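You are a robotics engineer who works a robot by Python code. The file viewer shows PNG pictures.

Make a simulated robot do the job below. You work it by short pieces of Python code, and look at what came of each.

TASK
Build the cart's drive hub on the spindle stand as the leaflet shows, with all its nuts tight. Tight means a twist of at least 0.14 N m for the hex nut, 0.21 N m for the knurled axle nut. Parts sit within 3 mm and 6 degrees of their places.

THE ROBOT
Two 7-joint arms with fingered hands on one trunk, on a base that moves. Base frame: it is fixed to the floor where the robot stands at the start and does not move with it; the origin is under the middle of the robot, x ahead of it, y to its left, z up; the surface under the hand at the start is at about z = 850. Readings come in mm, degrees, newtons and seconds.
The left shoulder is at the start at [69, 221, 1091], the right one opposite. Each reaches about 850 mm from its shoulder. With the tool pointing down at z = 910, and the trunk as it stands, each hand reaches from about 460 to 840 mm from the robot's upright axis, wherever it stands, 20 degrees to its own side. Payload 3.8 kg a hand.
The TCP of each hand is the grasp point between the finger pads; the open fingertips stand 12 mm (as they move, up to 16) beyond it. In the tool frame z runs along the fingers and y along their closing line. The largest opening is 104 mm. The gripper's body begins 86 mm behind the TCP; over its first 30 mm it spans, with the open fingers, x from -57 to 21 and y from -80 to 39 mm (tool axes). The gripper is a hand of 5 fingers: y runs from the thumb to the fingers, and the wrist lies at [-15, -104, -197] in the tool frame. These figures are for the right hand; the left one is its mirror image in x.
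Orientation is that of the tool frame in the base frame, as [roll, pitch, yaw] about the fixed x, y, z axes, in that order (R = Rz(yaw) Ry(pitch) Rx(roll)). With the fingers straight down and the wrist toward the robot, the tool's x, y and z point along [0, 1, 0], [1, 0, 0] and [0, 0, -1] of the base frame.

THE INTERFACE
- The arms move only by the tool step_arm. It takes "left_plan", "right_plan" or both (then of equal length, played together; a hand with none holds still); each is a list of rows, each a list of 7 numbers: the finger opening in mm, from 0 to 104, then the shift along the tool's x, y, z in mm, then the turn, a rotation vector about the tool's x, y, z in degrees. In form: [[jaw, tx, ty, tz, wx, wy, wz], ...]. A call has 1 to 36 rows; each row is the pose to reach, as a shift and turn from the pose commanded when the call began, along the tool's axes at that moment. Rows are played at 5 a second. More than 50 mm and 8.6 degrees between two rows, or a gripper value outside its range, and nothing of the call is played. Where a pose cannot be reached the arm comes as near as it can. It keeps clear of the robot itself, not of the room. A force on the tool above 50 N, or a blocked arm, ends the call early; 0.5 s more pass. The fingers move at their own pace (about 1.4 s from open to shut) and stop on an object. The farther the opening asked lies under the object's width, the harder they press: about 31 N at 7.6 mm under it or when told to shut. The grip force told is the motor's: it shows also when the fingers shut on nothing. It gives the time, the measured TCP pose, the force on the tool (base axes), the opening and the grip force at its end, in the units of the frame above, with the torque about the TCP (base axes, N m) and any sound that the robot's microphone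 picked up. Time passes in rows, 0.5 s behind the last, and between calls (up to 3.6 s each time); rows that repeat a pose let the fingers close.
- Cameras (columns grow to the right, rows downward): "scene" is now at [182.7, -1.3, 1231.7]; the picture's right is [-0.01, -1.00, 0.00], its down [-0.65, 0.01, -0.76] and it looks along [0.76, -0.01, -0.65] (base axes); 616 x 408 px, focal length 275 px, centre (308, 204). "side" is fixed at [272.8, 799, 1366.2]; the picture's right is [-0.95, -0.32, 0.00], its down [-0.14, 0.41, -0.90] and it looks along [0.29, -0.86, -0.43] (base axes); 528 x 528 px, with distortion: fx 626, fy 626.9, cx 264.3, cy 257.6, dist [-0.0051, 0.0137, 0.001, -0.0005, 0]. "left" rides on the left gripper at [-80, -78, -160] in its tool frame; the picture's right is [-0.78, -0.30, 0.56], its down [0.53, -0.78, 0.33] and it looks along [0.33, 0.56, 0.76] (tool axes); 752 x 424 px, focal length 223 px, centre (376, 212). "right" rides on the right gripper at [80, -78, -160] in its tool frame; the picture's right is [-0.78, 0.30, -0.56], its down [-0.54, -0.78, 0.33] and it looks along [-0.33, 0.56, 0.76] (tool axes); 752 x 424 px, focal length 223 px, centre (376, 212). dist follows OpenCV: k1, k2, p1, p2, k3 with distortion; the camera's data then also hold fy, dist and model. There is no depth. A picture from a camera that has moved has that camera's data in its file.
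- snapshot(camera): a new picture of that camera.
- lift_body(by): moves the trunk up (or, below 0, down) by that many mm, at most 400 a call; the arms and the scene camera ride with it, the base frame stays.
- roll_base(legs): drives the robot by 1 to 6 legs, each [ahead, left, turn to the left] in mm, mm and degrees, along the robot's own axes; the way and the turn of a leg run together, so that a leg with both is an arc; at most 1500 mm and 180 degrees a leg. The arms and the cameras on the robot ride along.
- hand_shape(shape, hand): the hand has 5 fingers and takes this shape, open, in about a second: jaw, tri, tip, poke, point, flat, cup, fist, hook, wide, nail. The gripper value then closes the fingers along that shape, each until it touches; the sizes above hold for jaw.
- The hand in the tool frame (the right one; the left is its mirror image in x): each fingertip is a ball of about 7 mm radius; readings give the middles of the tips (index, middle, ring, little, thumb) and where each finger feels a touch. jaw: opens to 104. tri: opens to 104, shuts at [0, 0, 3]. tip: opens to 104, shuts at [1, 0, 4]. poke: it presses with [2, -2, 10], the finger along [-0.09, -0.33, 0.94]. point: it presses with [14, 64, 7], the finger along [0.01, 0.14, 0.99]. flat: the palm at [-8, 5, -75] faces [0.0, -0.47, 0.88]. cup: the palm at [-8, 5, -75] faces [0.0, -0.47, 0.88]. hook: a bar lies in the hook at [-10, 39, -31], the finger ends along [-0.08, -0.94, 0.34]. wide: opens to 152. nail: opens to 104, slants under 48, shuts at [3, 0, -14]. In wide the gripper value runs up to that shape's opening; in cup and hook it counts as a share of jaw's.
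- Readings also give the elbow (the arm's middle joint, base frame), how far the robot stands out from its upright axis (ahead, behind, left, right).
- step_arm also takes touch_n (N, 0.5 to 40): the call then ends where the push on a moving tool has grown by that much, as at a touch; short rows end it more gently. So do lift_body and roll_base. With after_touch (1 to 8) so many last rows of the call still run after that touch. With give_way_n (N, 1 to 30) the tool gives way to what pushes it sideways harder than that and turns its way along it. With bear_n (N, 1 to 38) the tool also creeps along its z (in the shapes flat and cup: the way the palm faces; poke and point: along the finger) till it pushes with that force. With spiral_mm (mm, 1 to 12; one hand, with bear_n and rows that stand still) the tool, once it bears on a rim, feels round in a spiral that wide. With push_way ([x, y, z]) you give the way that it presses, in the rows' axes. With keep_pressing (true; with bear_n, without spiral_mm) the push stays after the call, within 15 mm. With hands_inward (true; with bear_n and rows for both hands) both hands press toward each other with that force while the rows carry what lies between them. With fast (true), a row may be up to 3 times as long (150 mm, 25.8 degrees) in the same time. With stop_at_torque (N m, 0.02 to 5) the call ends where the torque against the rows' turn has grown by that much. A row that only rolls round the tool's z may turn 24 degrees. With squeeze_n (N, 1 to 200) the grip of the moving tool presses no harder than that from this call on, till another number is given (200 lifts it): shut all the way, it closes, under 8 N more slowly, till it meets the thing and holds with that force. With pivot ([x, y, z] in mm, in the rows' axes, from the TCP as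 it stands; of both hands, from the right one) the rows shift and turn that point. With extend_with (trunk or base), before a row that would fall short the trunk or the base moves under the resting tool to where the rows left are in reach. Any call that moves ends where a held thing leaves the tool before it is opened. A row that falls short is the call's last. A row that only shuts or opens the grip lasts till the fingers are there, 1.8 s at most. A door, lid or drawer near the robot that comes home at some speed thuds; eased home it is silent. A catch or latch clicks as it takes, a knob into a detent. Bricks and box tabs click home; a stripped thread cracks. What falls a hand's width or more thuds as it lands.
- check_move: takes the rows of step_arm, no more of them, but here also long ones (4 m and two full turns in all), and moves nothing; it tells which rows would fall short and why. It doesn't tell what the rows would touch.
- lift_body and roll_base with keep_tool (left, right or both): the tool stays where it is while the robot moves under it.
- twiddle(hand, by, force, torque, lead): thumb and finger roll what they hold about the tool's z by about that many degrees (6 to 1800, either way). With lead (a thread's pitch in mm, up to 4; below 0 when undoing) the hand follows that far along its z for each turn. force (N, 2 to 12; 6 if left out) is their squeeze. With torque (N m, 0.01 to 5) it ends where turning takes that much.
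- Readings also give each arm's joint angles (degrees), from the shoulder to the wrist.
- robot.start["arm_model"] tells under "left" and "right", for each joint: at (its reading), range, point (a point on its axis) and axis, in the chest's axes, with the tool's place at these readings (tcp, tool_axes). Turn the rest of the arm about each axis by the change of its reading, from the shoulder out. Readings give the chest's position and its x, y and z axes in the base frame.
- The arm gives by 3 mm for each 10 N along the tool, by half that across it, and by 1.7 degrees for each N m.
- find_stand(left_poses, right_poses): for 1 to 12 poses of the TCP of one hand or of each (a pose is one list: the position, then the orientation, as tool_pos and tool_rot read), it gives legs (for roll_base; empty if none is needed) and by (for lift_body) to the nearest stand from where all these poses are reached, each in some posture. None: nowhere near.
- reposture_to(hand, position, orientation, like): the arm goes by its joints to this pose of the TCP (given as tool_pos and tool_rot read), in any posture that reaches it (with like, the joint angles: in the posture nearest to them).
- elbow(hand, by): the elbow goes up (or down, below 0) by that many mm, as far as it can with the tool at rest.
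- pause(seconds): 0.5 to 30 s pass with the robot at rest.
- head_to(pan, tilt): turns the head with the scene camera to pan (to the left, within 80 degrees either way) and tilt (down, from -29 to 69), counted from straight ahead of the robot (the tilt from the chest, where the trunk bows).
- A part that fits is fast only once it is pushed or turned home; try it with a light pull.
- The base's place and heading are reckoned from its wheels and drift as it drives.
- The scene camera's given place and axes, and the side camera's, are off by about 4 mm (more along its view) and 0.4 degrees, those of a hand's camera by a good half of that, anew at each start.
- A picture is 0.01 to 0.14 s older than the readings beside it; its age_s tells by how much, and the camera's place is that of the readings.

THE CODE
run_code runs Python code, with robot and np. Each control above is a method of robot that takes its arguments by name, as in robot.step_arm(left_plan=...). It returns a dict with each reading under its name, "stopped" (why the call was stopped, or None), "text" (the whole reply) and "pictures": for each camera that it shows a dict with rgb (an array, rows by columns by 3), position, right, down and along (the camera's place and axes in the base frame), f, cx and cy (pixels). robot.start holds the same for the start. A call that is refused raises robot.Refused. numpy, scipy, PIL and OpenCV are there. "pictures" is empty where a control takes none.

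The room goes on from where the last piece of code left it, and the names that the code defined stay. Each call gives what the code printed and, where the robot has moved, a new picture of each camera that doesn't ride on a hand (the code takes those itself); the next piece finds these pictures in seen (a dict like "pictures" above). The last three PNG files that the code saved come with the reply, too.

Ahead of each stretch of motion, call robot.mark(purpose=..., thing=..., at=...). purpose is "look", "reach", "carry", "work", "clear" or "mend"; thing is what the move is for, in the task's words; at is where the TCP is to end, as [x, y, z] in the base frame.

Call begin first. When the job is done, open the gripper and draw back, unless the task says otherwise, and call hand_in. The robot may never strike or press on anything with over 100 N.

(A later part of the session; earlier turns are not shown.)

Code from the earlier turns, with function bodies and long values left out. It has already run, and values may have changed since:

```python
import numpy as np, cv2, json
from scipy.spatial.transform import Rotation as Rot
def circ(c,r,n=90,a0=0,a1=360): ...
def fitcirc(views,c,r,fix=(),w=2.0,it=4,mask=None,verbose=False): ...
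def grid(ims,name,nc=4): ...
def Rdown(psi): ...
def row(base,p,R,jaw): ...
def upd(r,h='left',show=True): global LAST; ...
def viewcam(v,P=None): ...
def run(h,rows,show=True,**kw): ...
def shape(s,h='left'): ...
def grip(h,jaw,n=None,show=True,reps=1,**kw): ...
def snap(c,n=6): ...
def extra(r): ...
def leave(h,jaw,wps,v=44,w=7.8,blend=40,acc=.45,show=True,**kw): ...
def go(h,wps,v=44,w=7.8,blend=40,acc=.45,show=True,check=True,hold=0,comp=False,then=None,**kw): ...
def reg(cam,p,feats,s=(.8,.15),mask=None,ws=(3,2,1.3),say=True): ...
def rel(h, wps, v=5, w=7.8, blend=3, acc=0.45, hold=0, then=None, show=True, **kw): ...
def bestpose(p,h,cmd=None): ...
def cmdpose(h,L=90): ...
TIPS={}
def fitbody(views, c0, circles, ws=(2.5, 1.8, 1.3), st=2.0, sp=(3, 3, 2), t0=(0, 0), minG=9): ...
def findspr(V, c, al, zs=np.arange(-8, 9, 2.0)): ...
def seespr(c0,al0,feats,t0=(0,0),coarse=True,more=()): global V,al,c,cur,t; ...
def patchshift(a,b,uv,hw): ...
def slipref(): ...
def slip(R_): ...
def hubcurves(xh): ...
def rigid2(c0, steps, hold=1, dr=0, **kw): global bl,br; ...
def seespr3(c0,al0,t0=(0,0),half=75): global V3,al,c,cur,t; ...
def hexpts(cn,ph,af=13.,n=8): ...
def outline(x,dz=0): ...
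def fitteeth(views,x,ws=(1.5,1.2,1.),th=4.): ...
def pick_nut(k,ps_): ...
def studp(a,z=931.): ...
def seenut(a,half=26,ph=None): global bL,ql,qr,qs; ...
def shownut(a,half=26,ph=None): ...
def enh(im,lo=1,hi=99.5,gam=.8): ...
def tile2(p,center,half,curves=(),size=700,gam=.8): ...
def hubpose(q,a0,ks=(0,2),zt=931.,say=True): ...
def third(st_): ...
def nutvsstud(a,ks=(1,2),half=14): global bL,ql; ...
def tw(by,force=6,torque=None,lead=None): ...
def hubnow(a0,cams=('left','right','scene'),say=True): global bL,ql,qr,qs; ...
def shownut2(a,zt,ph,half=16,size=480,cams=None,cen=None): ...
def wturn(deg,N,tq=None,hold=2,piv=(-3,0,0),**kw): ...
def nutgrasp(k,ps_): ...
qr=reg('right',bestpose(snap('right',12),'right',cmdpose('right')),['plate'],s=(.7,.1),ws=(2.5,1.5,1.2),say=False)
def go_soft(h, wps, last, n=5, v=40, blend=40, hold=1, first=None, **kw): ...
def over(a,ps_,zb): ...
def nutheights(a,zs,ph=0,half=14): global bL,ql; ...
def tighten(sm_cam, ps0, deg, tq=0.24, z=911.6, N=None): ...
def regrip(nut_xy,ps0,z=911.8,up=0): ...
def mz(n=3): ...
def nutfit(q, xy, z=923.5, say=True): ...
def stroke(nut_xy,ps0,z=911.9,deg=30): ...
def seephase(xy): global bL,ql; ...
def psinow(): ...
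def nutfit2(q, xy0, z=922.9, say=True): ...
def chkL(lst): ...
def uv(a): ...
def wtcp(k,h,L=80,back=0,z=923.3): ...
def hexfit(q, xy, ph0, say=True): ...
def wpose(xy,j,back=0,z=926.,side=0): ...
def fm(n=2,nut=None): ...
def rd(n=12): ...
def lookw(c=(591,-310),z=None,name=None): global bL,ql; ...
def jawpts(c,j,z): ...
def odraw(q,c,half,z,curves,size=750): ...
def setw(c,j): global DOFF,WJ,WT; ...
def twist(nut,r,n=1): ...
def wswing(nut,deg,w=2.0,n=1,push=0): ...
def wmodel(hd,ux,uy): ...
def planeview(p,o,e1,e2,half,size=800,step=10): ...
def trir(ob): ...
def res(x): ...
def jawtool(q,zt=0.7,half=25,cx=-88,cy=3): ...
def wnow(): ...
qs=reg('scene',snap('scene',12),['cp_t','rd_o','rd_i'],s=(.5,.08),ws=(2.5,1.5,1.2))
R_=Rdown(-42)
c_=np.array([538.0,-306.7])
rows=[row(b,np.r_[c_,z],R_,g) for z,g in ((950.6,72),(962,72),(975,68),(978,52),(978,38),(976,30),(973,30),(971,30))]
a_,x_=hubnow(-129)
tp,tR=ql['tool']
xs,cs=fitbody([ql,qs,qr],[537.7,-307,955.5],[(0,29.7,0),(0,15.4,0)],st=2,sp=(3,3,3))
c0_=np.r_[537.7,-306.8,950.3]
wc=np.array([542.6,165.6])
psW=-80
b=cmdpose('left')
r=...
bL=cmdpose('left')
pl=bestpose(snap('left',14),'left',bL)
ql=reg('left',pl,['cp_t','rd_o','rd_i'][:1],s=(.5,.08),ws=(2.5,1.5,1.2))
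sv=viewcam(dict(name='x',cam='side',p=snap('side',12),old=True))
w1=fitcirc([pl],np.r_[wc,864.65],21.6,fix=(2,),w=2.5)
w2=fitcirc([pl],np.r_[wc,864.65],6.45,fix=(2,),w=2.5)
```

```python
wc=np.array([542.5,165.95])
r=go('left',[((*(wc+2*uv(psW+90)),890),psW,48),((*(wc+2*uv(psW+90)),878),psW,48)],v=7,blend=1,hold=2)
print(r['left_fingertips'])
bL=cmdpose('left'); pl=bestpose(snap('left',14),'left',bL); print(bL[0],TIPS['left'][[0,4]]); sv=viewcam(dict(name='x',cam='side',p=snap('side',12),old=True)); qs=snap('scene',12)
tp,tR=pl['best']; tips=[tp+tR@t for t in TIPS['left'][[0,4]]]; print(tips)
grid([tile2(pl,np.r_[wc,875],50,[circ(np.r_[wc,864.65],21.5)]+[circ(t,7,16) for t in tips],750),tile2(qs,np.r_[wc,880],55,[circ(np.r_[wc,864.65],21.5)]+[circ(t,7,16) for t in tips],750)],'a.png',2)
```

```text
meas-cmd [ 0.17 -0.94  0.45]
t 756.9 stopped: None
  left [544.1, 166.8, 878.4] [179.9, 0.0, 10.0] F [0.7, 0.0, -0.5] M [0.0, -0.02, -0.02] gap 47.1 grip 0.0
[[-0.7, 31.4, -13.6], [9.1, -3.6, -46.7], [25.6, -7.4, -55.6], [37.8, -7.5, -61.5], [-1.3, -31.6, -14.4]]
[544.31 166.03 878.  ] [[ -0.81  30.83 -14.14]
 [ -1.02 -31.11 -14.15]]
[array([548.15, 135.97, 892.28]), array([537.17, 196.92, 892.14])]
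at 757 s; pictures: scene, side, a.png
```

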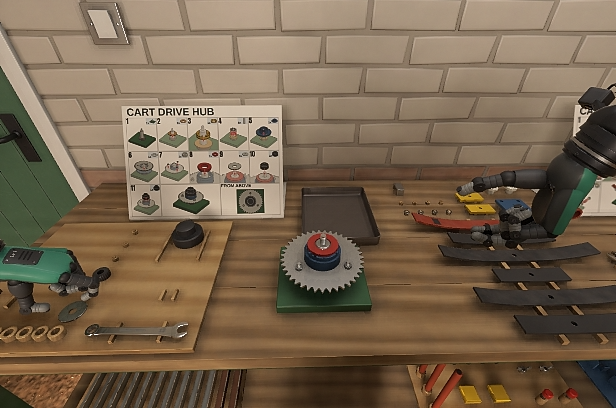

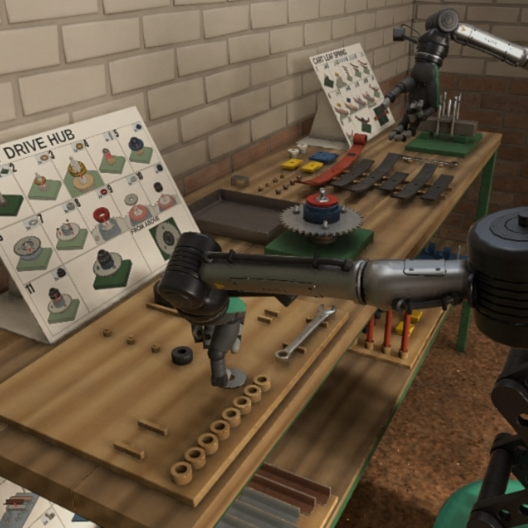

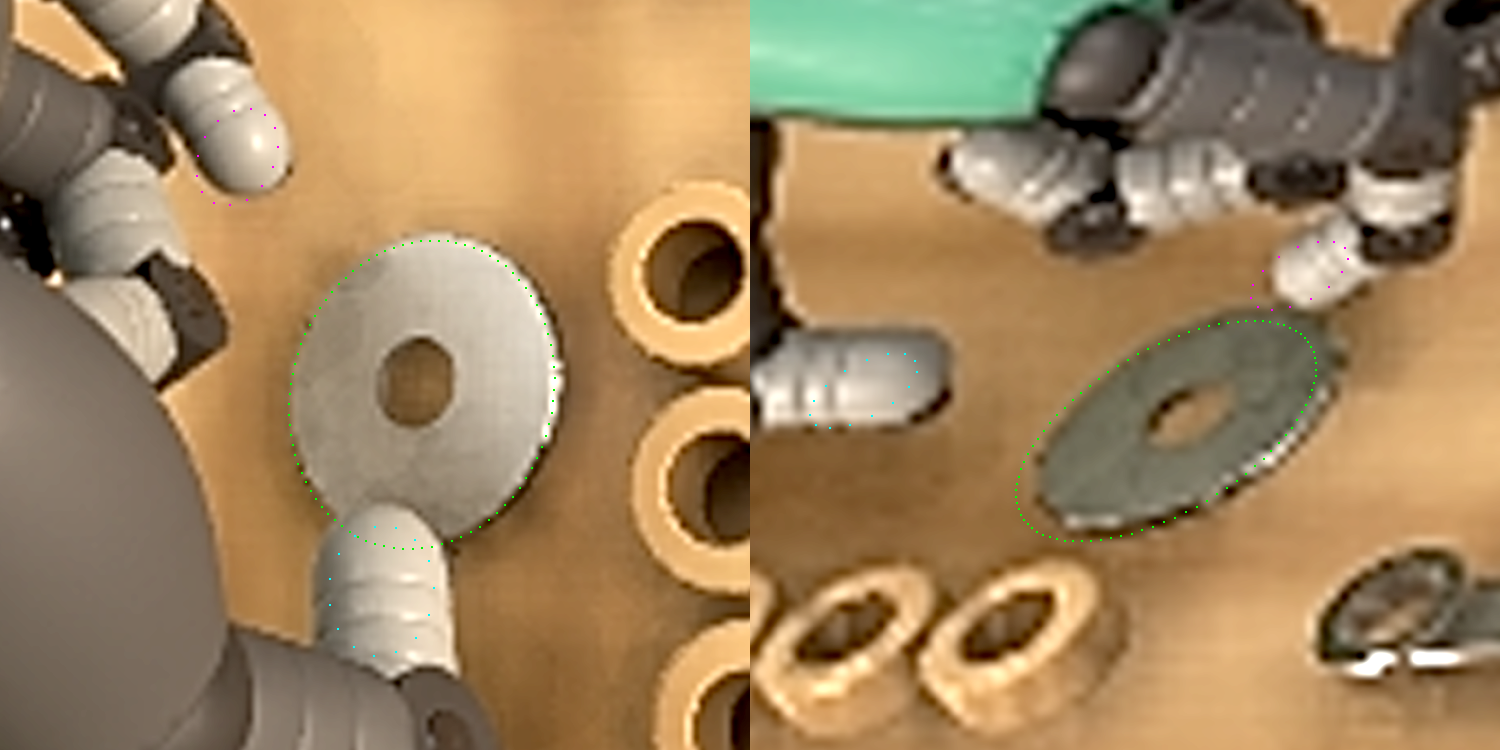

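```python
w1=fitcirc([pl],np.r_[wc,864.65],21.4,fix=(2,),w=2.5); w2=fitcirc([pl],np.r_[wc,864.65],6.45,fix=(2,),w=2.5); wq=(w1[:2]+w2[:2])/2
off=(np.r_[wq,864.65]-tp)@tR; print(w1,w2,off,tp,bL[0])
# target in commanded coordinates: average of the two camera readings
wt=.5*(wq+(bL[0]-tp)[:2])+.5*(wc+np.array([0,.2])); print(wt)
pW=np.r_[wt+1.3*uv(psW+90)+.2*uv(psW),859.0]
r=go_soft('left',[((*pW[:2],866),psW,48)],(pW,psW,48),n=3,v=8,hold=0,touch_n=3)
if not r['stopped']:
    r=run('left',[[48,0,0,0,0,0,0]]*5,bear_n=3); extra(r); print(r['left_fingertips'],r.get('left_touch'),r.get('left_mean force'))
pl=bestpose(snap('left',14),'left',None); qs=snap('scene',12); tp,tR=pl['best']; print(tp)
grid([tile2(pl,np.r_[wc,866],42,[circ(np.r_[wq,864.65],21.5)],750),tile2(qs,np.r_[wc,870],50,[],750)],'a.png',2)
```

```text
[541.94 165.3  864.65  21.49] [542.2  165.   864.65   6.44] [-1.73  0.97 13.42] [543.6  166.44 878.07] [544.31 166.03 878.  ]
[542.64 165.45]
t 758.6 stopped: None
  left [544.6, 165.6, 859.4] [179.9, 0.0, 10.0] F [0.4, -0.1, 0.0] M [-0.03, 0.01, 0.01] gap 47.4 grip 0.1
t 759.9 stopped: None
  left [543.6, 165.0, 856.6] [-180.0, -0.2, 10.0] F [-0.7, 0.3, 5.1] M [0.08, 0.02, 0.0] gap 47.6 grip 0.0
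[[-0.7, 31.4, -13.6], [9.1, -3.6, -46.7], [25.4, -6.7, -55.1], [37.8, -7.5, -61.5], [-0.8, -31.3, -15.1]] [[-5.5, 27.4, -5.7], None, None, None, [1.9, -25.9, -5.9]] [-0.17, 0.0, 0.94]
[544.38 165.81 855.77]
at 760 s; pictures: scene, side, a.png
```

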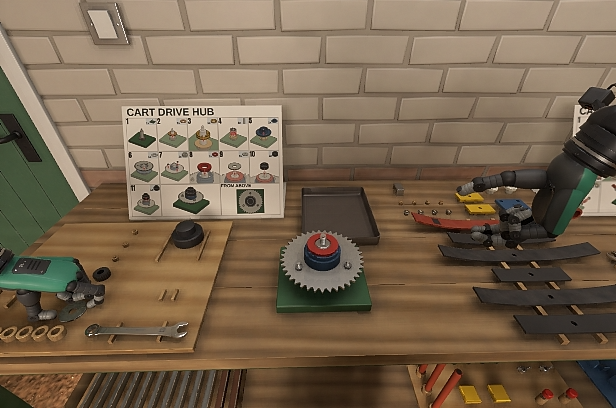

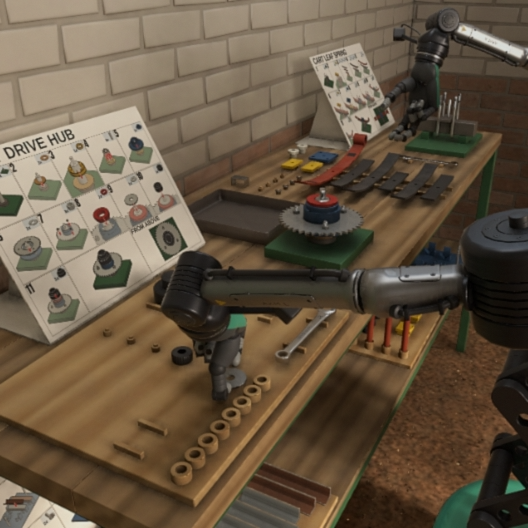

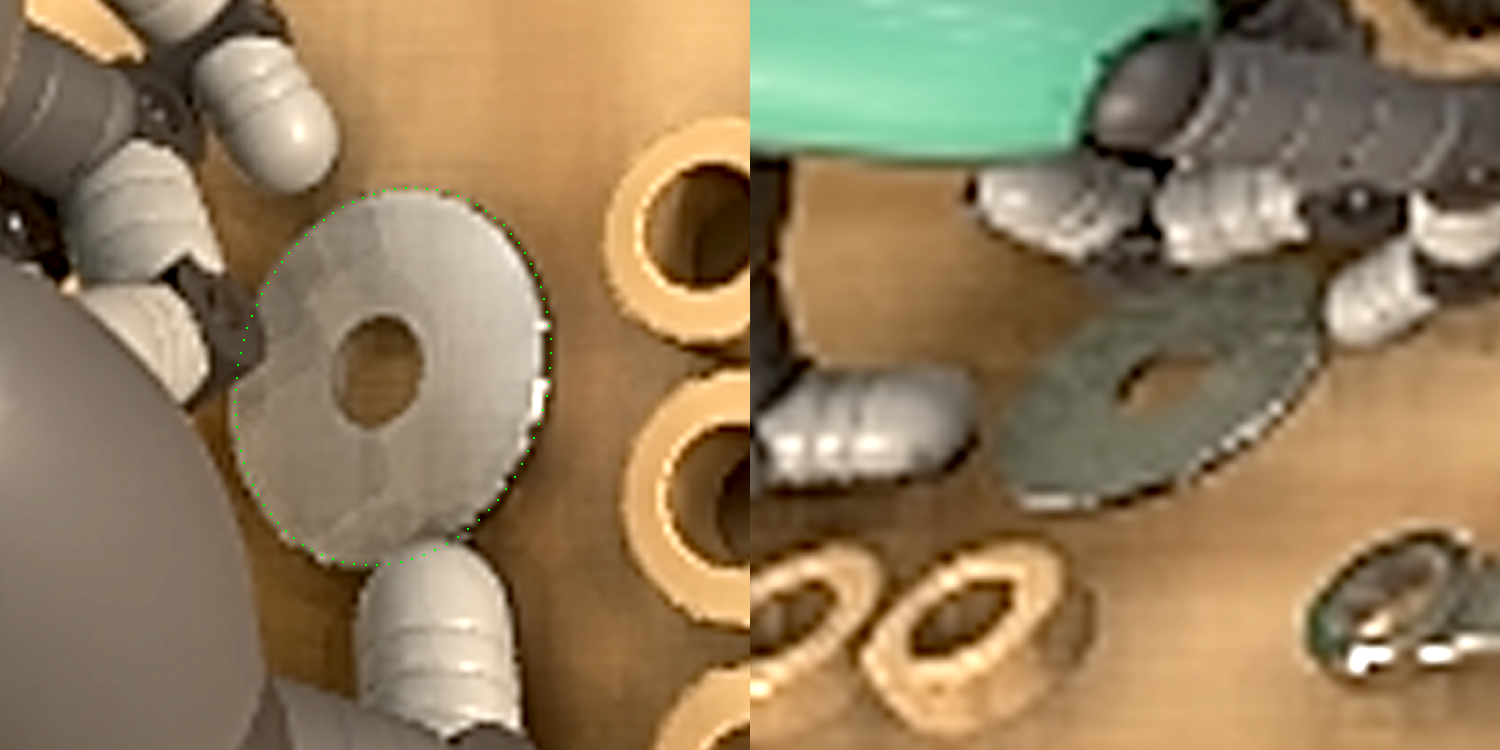

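```python
r=run('left',[[0,0,0,0,0,0,0]]*3,squeeze_n=5,bear_n=3); extra(r); print(r['left_fingertips'],r.get('left_touch'),r.get('left_mean force'))
pl=bestpose(snap('left',10),'left',None); im0=tile2(pl,np.r_[wc,866],42,[circ(np.r_[wq,864.65],21.5)],500)
robot.mark(purpose='carry',thing='steel washer onto the spindle',at=[538.,-305.,950.])
if r['left_finger_gap']>30:
    r=run('left',[[0,0,0,-z,0,0,0] for z in (4,11,19)]); extra(r); print(r['left_fingertips'],r.get('left_touch'))
bL=cmdpose('left'); pl=bestpose(snap('left',14),'left',bL); qs=snap('scene',12); tp,tR=pl['best']; print(tp); sv=viewcam(dict(name='x',cam='side',p=snap('side',12),old=True))
xs,cs=fitbody([pl],tp+tR@[-1.3,0,-9.5],[(0,21.5,0),(0,6.45,0)],st=4,sp=(3,3,1.5)); print((xs[:3]-tp)@tR)
grid([im0,tile2(pl,xs[:3],42,cs,500),tile2(qs,xs[:3],50,[],500),tile2(sv,xs[:3],50,cs,500)],'a.png',2)
```

```text
t 761.0 stopped: None
  left [543.1, 166.1, 855.9] [179.9, -0.2, 10.0] F [-0.1, 1.4, 2.8] M [0.0, 0.03, 0.03] gap 37.6 grip 5.0
[[-2.1, 25.8, -14.2], [7.9, -2.9, -49.8], [25.4, -7.5, -57.5], [35.6, -7.8, -64.7], [-1.1, -27.5, -15.1]] [[1.1, 21.5, -9.1], None, None, None, [1.5, -22.0, -8.0]] [-0.03, -0.32, 2.32]
t 762.0 stopped: None
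  left [542.7, 164.4, 873.8] [179.9, -0.1, 10.0] F [0.1, 0.5, 0.0] M [0.0, 0.01, -0.01] gap 37.0 grip 4.9
[[-2.1, 25.8, -14.2], [8.9, -2.3, -56.7], [25.3, -5.7, -64.3], [36.2, -5.3, -69.4], [-2.3, -26.6, -15.0]] [[3.4, 20.7, -8.0], None, None, None, [2.4, -20.2, -7.3]]
[542.97 165.54 873.51]
body [540.55 164.49 882.43   2.1  -10.86] 89 0.23
[-2.55  0.63 -8.93]
at 762 s; pictures: scene, side, a.png
```

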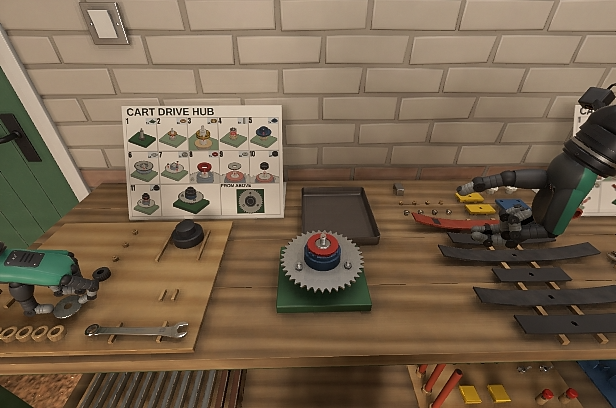

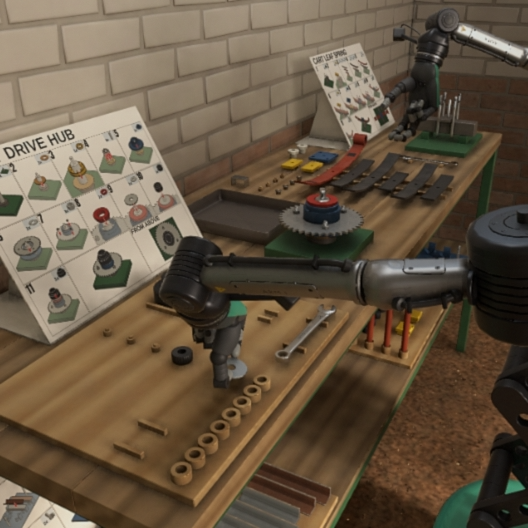

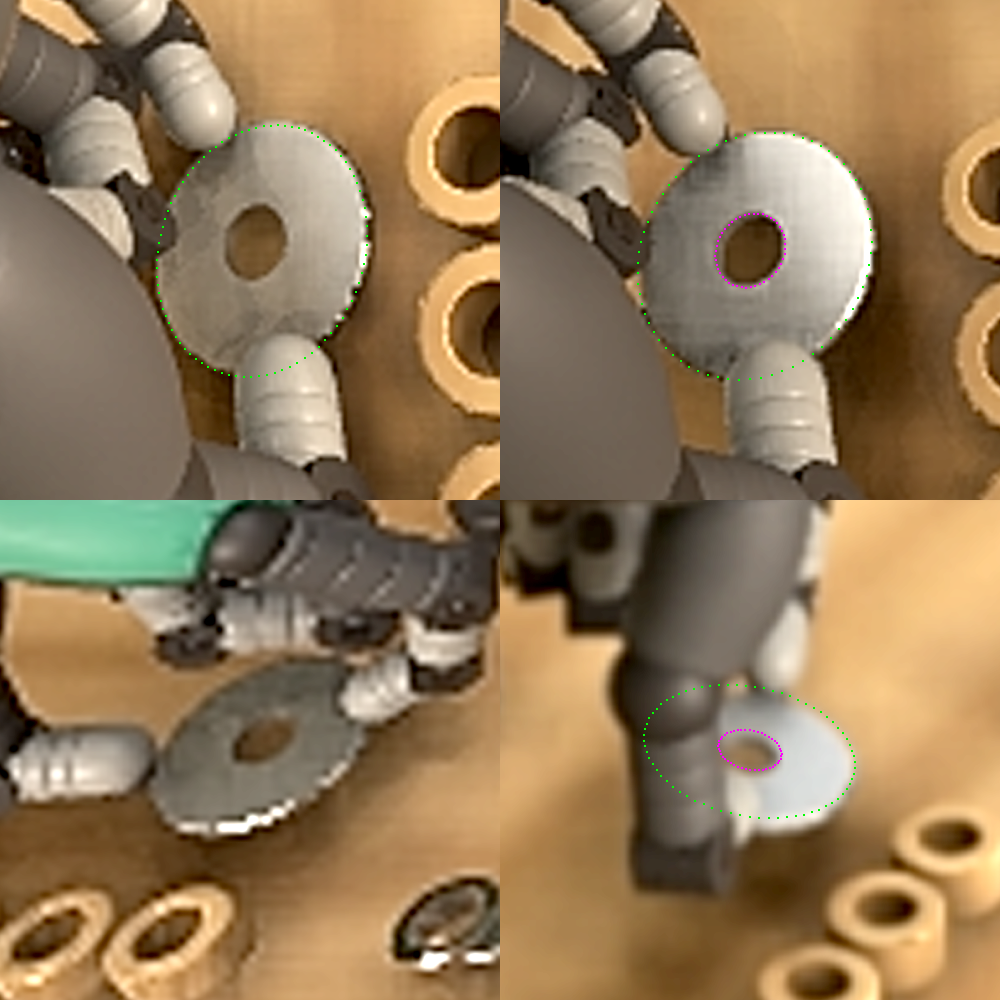

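```python
r=robot.pause(seconds=1.5); upd(r); print(r['left_fingertips'],r.get('left_touch'))
pl=bestpose(snap('left',14),'left',bL); qs=reg('scene',snap('scene',12),['cp_t'],say=False); tp,tR=pl['best']; sv=viewcam(dict(name='x',cam='side',p=snap('side',12),old=True))
xs,cs=fitbody([pl],xs[:3],[(0,21.5,0),(0,6.45,0)],st=6,sp=(3,3,1.5),t0=xs[3:]); print((xs[:3]-tp)@tR)
grid([tile2(pl,xs[:3],42,cs,500),tile2(qs,xs[:3],50,[],500),tile2(sv,xs[:3],50,cs,500)],'a.png',3)
```

```text
t 763.5 stopped: None
  left [543.0, 164.5, 873.4] [179.9, -0.1, 10.0] F [-0.1, 0.1, 0.5] M [-0.01, 0.02, 0.01] gap 37.0 grip 5.1
[[-2.1, 25.8, -14.2], [8.9, -2.3, -56.7], [25.3, -5.7, -64.3], [36.2, -5.3, -69.4], [-2.3, -26.6, -15.0]] [[3.0, 21.3, -8.1], None, None, None, [2.2, -20.5, -7.1]]
body [540.98 164.45 881.68   1.26 -10.29] 90 0.23
[-2.36  0.76 -8.47]
at 764 s; pictures: scene, side, a.png
```

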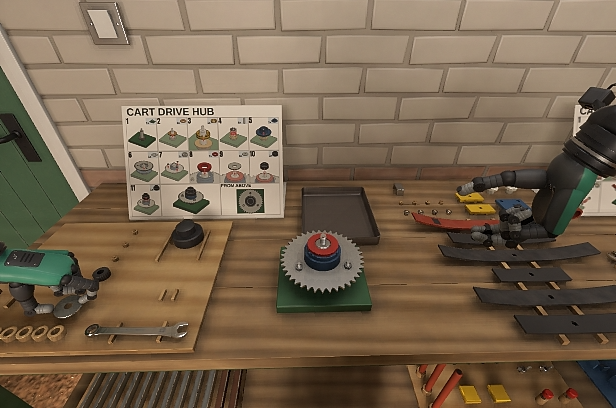

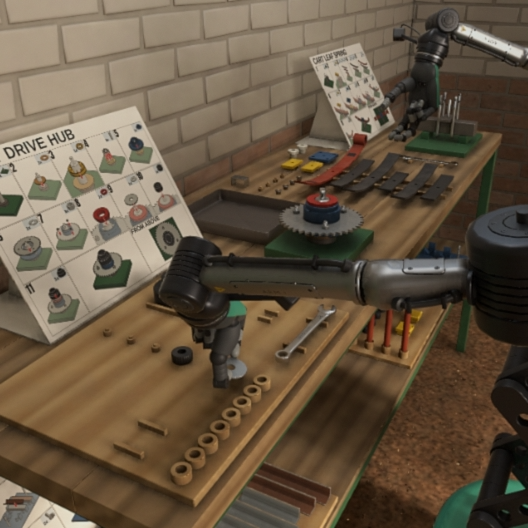

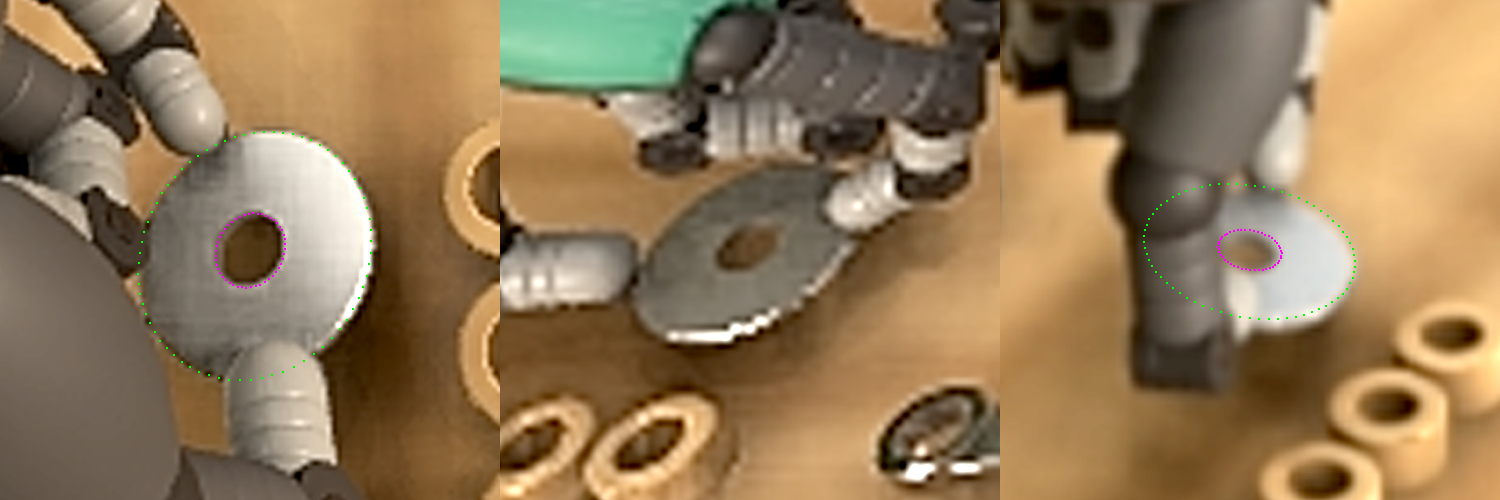

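```python
WOFF=np.array([-2.45,0.7,-8.6]); Rt_=Rot.from_rotvec(np.radians([-1.5,10.3,0])).as_matrix()@bL[1]
Rz=lambda a: Rot.from_rotvec([0,0,np.radians(a)]).as_matrix()
RWs=Rz(12)@Rt_
def wtc(c): return np.array(c,float)-RWs@WOFF
pT=np.array([538.0,-306.9]); print(wtc([*pT,983]))
r=go_soft('left',[((543,164,915),psW,0),((542,60,985),Rz(4)@Rt_,0),(wtc([*(pT+[0,25]),1003]),RWs,0),(wtc([*pT,996]),RWs,0)],(wtc([*pT,983.5]),RWs,0),n=3,v=34,blend=30,hold=1)
print(r['left_fingertips'],r.get('left_touch'))
a_,x_=hubnow(-128.5); tp,tR=ql['tool']; print(a_,bL[0],tp)
xs,cs=fitbody([ql,qs,qr],tp+tR@WOFF,[(0,21.5,0),(0,6.45,0)],st=4,sp=(3,3,1.5)); print((xs[:3]-tp)@tR)
st=np.r_[538.0,-306.9,977.]
grid([tile2(q,xs[:3],40,cs+[circ(st,5,20),circ(st-[0,0,21],14.8,40),circ(st-[0,0,21.5],29.7,60)],750) for q in (ql,qs,qr)],'a.png',2)
```

```text
[ 538.52 -305.89  974.1 ]
t 768.0 stopped: None
  left [537.7, -307.3, 973.8] [-179.7, 10.2, 22.0] F [0.2, 0.7, -0.7] M [-0.01, -0.01, 0.01] gap 36.1 grip 5.6
[[-2.5, 25.5, -14.5], [8.9, -2.3, -56.7], [26.2, -4.9, -64.1], [36.2, -5.3, -69.4], [-1.1, -26.7, -13.9]] [[2.6, 20.5, -8.5], None, None, None, [2.8, -22.0, -7.0]]
teeth [ 538.28 -306.32  917.95    0.19   -0.51 -155.8 ] 1339 0.3
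-128.0959123951899 [ 538.45 -306.07  974.02] [ 538.62 -306.88  973.81]
body [ 537.28 -306.2   982.77    5.21  -10.98] 168 0.22
[-2.56 -1.17 -8.63]
at 768 s; pictures: scene, side, a.png
```

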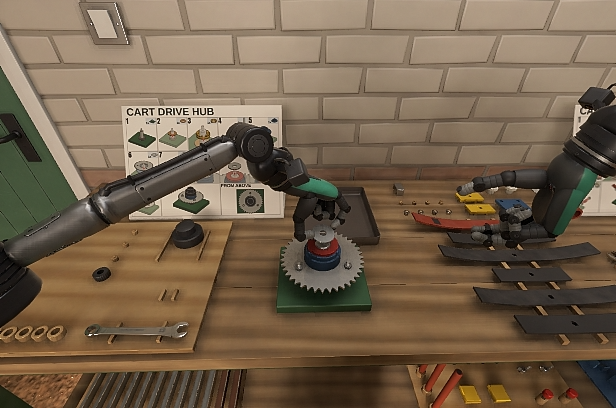

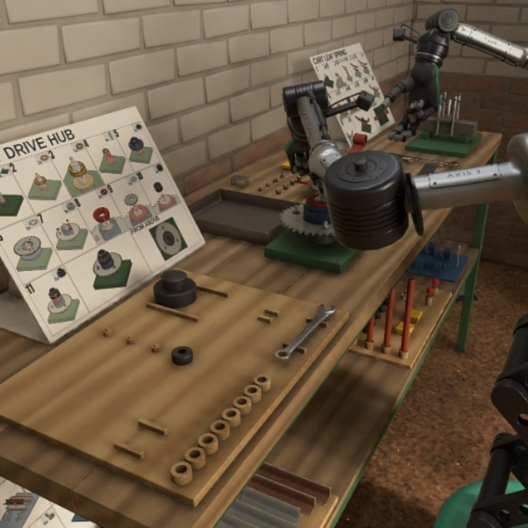

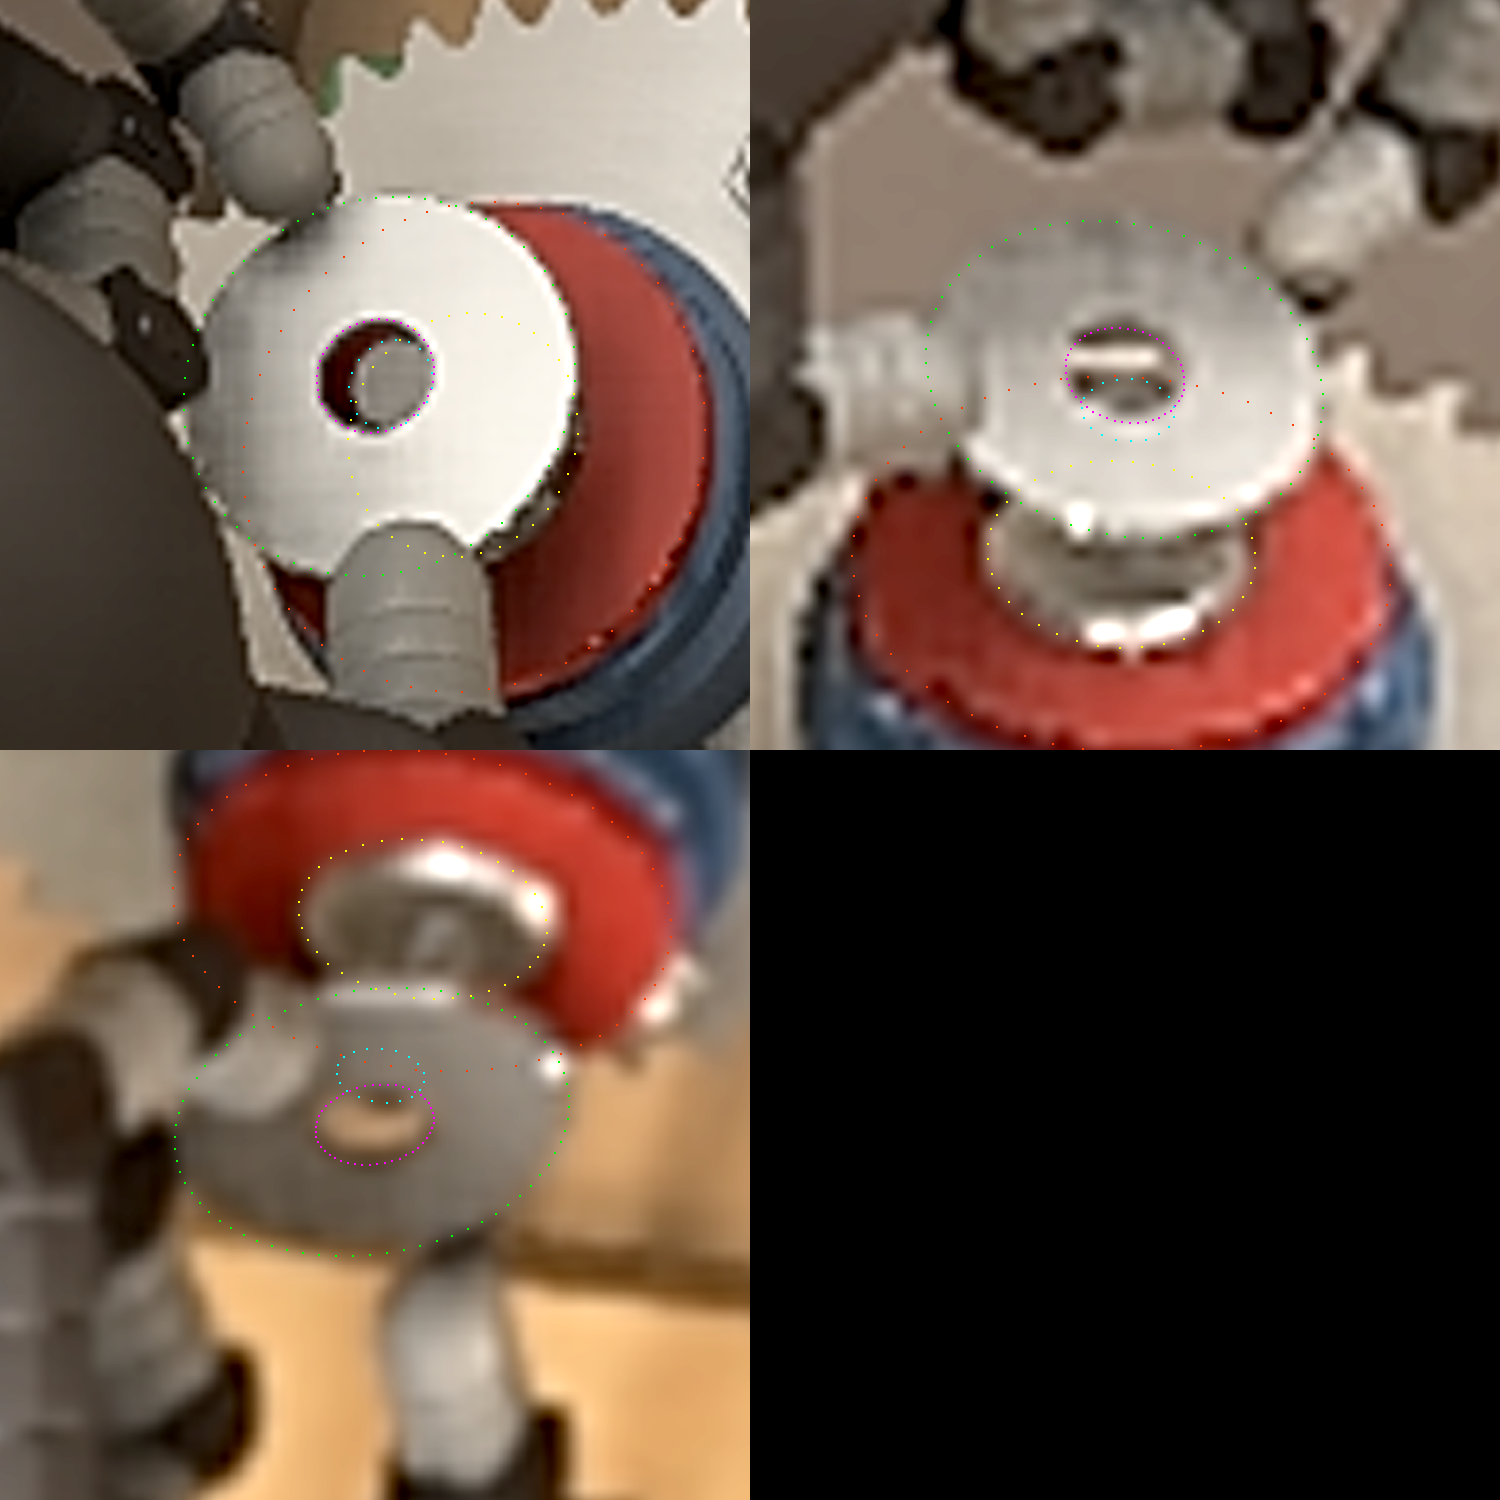

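```python
r=rel('left',[((0.3,-0.7,-3),0,0),((0.3,-0.7,-14),0,0),((0.3,-0.7,-24),0,0)],v=4,blend=1,hold=0,touch_n=2.5)
print(r['left_fingertips'],r.get('left_touch'))
a_,x_=hubnow(-128.5); tp,tR=ql['tool']; print(a_,bL[0],tp)
xs,cs=fitbody([ql,qs,qr],tp+tR@[-2.5,-1.1,-8.6],[(0,21.5,0),(0,6.45,0)],st=8,sp=(3,3,2.5),t0=(3,-8)); print((xs[:3]-tp)@tR)
grid([tile2(q,xs[:3],40,cs,500) for q in (ql,qs,qr)],'a.png',3)
```

```text
t 770.4 stopped: stopped in row 9 (left hand): the force on the tool changed by as much as was asked; the commanded pose now lies on the row's line, as far along as the tool got
  left [537.8, -306.7, 952.0] [-179.7, 10.2, 22.0] F [0.1, -0.3, -0.1] M [-0.01, 0.02, -0.01] gap 36.1 grip 4.9
  >> stopped in row 9 (left hand): the force on the tool changed by as much as was asked; the commanded pose now lies on the row's line, as far along as the tool got
[[-2.5, 25.5, -14.5], [8.9, -2.3, -56.7], [26.2, -4.9, -64.1], [36.2, -5.3, -69.4], [-1.1, -26.7, -13.9]] [[3.6, 20.7, -8.0], None, None, None, [3.5, -21.9, -7.6]]
teeth [ 538.2  -306.58  918.5    -0.1     0.07 -155.91] 1395 0.21
-128.21454470575222 [ 538.98 -306.97  952.42] [ 538.55 -306.9   952.3 ]
body [ 537.7  -306.44  961.75    1.13   -1.83] 153 0.29
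[-2.29 -0.78 -9.18]
at 770 s; pictures: scene, side, a.png
```

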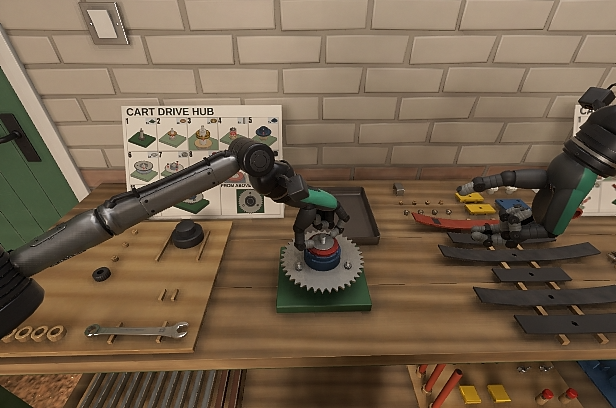

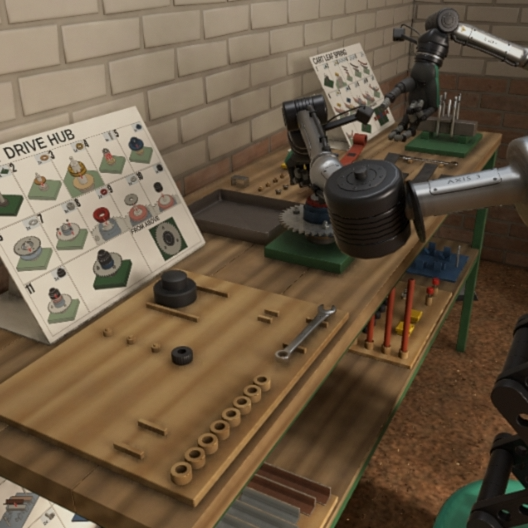

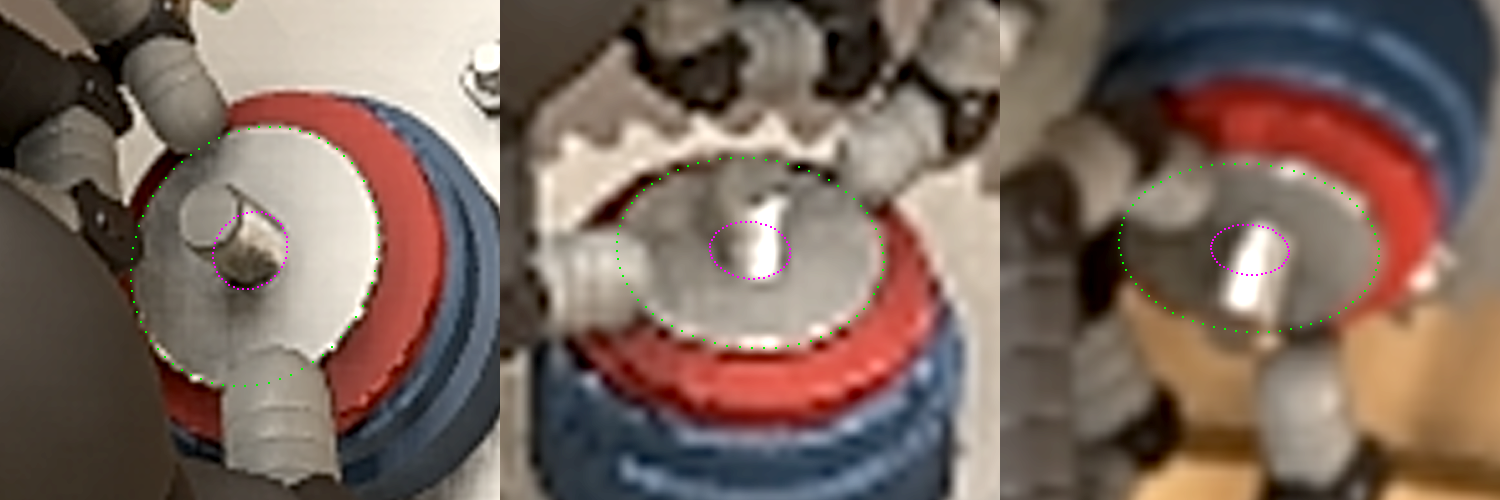

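```python
kc=np.array([623.2,144.8]); psK=-25
r=rel('left',[((0,0,-1.2),0,0)],v=2,hold=0,show=False)
robot.mark(purpose='reach',thing='knurled axle nut',at=[623.2,144.8,875.])
b=cmdpose('left'); print(b[0])
r=leave('left',48,[(b[0]+[0,0,48],b[1],48),((560,-190,1003),-58,48),((618,90,965),psK,48),((*kc,915),psK,48)],v=44,blend=30)
shape('tri')
bL=cmdpose('left'); pl=bestpose(snap('left',14),'left',bL); ql=reg('left',pl,['cp_t'],s=(.5,.08),ws=(2.5,1.5,1.2)); print(bL[0])
sv=viewcam(dict(name='x',cam='side',p=snap('side',12),old=True)); qs=reg('scene',snap('scene',12),['plate'],s=(.5,.08),ws=(2.5,1.5,1.2),say=False)
qr=reg('right',bestpose(snap('right',12),'right',cmdpose('right')),['plate'],s=(.7,.1),ws=(2.5,1.5,1.2),say=False)
xw,cw_=fitbody([qs,qr,sv],[537.8,-306.7,960],[(0,21.5,0)],st=3,sp=(3,3,3))
xk,ck=fitbody([ql,sv],[*kc,875.5],[(0,14.3,0),(0,6.2,0),(-13.2,14.3,-1)],st=.01,sp=(3,3,3))
grid([tile2(ql,xk[:3],25,ck,500),tile2(sv,xk[:3],25,ck,500),tile2(sv,xw[:3],42,cw_,500),tile2(qs,xw[:3],42,cw_,500),tile2(qr,xw[:3],42,cw_,500),tile2(ql,xk[:3],25,[],500)],'a.png',3)
```

```text
[ 538.93 -307.06  951.06]
t 775.5 stopped: None
  left [623.3, 145.5, 915.5] [179.9, 0.1, 64.7] F [-0.5, -0.2, 0.4] M [0.01, 0.0, 0.03] gap 48.3 grip 0.0
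t 776.4 stopped: None
  left [623.6, 145.3, 915.1] [179.9, 0.0, 64.7] F [-0.9, -0.4, -0.3] M [0.0, 0.03, 0.04] gap 92.2 grip 0.0
[[-8.6, 58.3, 3.3], [9.6, 52.9, 5.2], [25.2, -6.6, -55.6], [35.8, -9.2, -62.3], [-1.0, -57.4, 1.8]]
 reg left [ 0.21 -0.02 -0.07  0.01  0.02  0.01] 38 0.21 [623.22 145.04 914.85]
[623.46 144.98 914.68]
body [ 537.57 -306.49  960.56   -0.13   -1.36] 92 0.28
body [622.75 145.27 875.64   0.     0.  ] 134 0.21
at 777 s; pictures: scene, side, a.png
```

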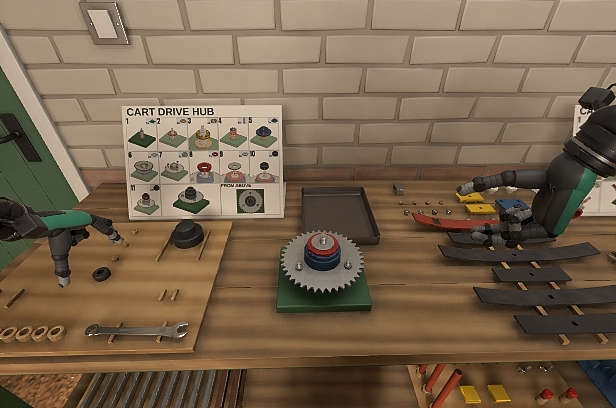

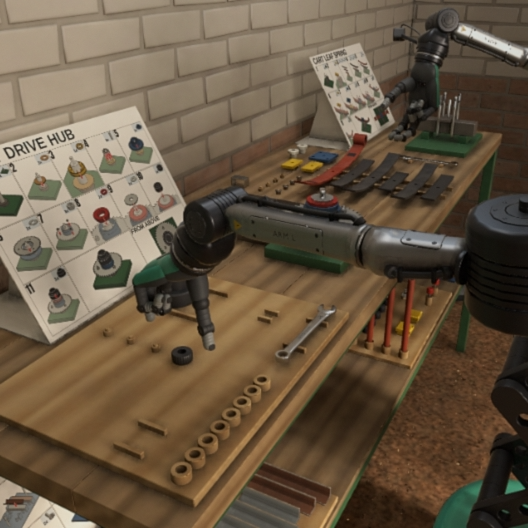

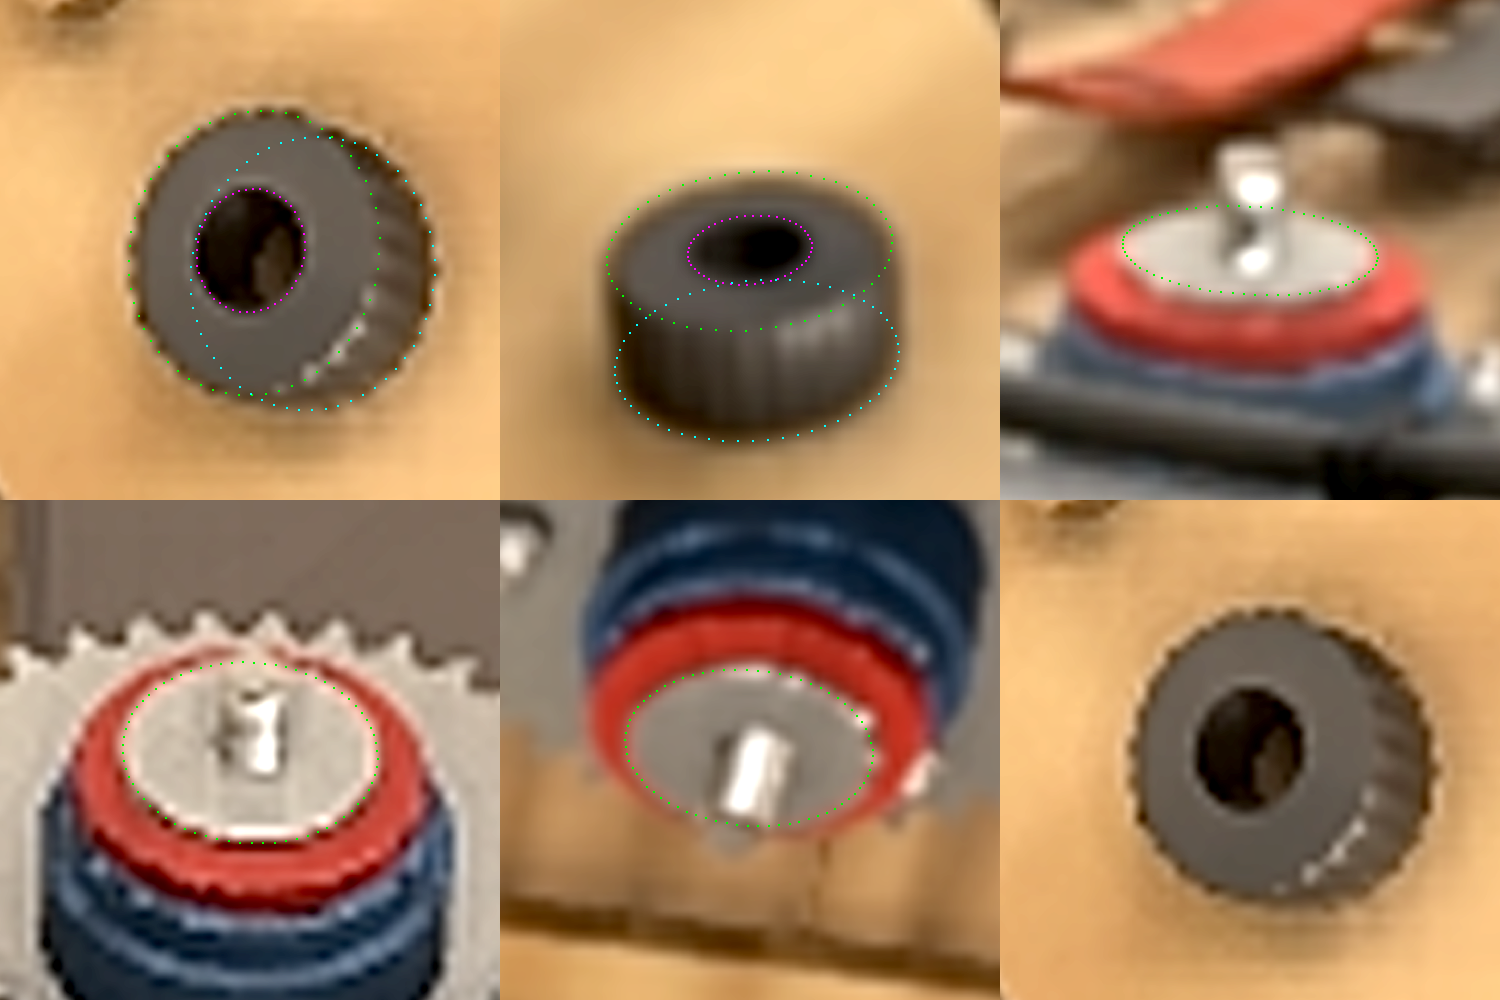

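```python
kc=np.array([623.1,145.1]); pK=np.r_[kc+.5*uv(psK),875.0]
r=go_soft('left',[((*pK[:2],903),psK,62),((*pK[:2],890),psK,40)],(pK,psK,40),n=4,v=5,blend=1,hold=1)
r=grip('left',15,10,reps=3)
bL=cmdpose('left'); pl=bestpose(snap('left',14),'left',bL); tp,tR=pl['best']; print(bL[0],tp)
xk,ck=fitbody([pl],[*kc,875.6],[(0,14.3,0),(0,6.2,0),(-13.2,14.3,-1)],st=1.5,sp=(3,3,.7)); print((xk[:3]-tp)@tR)
grid([tile2(pl,xk[:3],30,ck,700)],'a.png',1)
```

```text
t 779.4 stopped: None
  left [622.4, 142.8, 874.8] [179.9, 0.0, 64.7] F [-0.1, -0.5, 0.1] M [-0.01, 0.0, 0.0] gap 39.6 grip 0.1
t 780.9 stopped: None
  left [622.5, 143.0, 874.9] [179.9, 0.0, 64.7] F [-0.3, 0.3, 0.6] M [-0.01, -0.03, -0.01] gap 25.2 grip 10.0
  tips [[-9.4, 19.1, 4.2], [8.7, 19.9, 3.9], [25.1, -6.1, -62.8], [36.1, -7.8, -68.1], [0.8, -18.1, 2.7]] ['left_touch: [[-7.1, 14.3, 3.8], [7.5, 15.5, 4.4], -, -, [-0.5, -13.0, 2.4]]']
[623.69 144.67 875.27] [623.29 144.23 874.7 ]
body [626.77 143.69 875.6   -0.69   2.32] 80 0.2
[ 1.    3.38 -0.9 ]
at 781 s; pictures: scene, side, a.png
```

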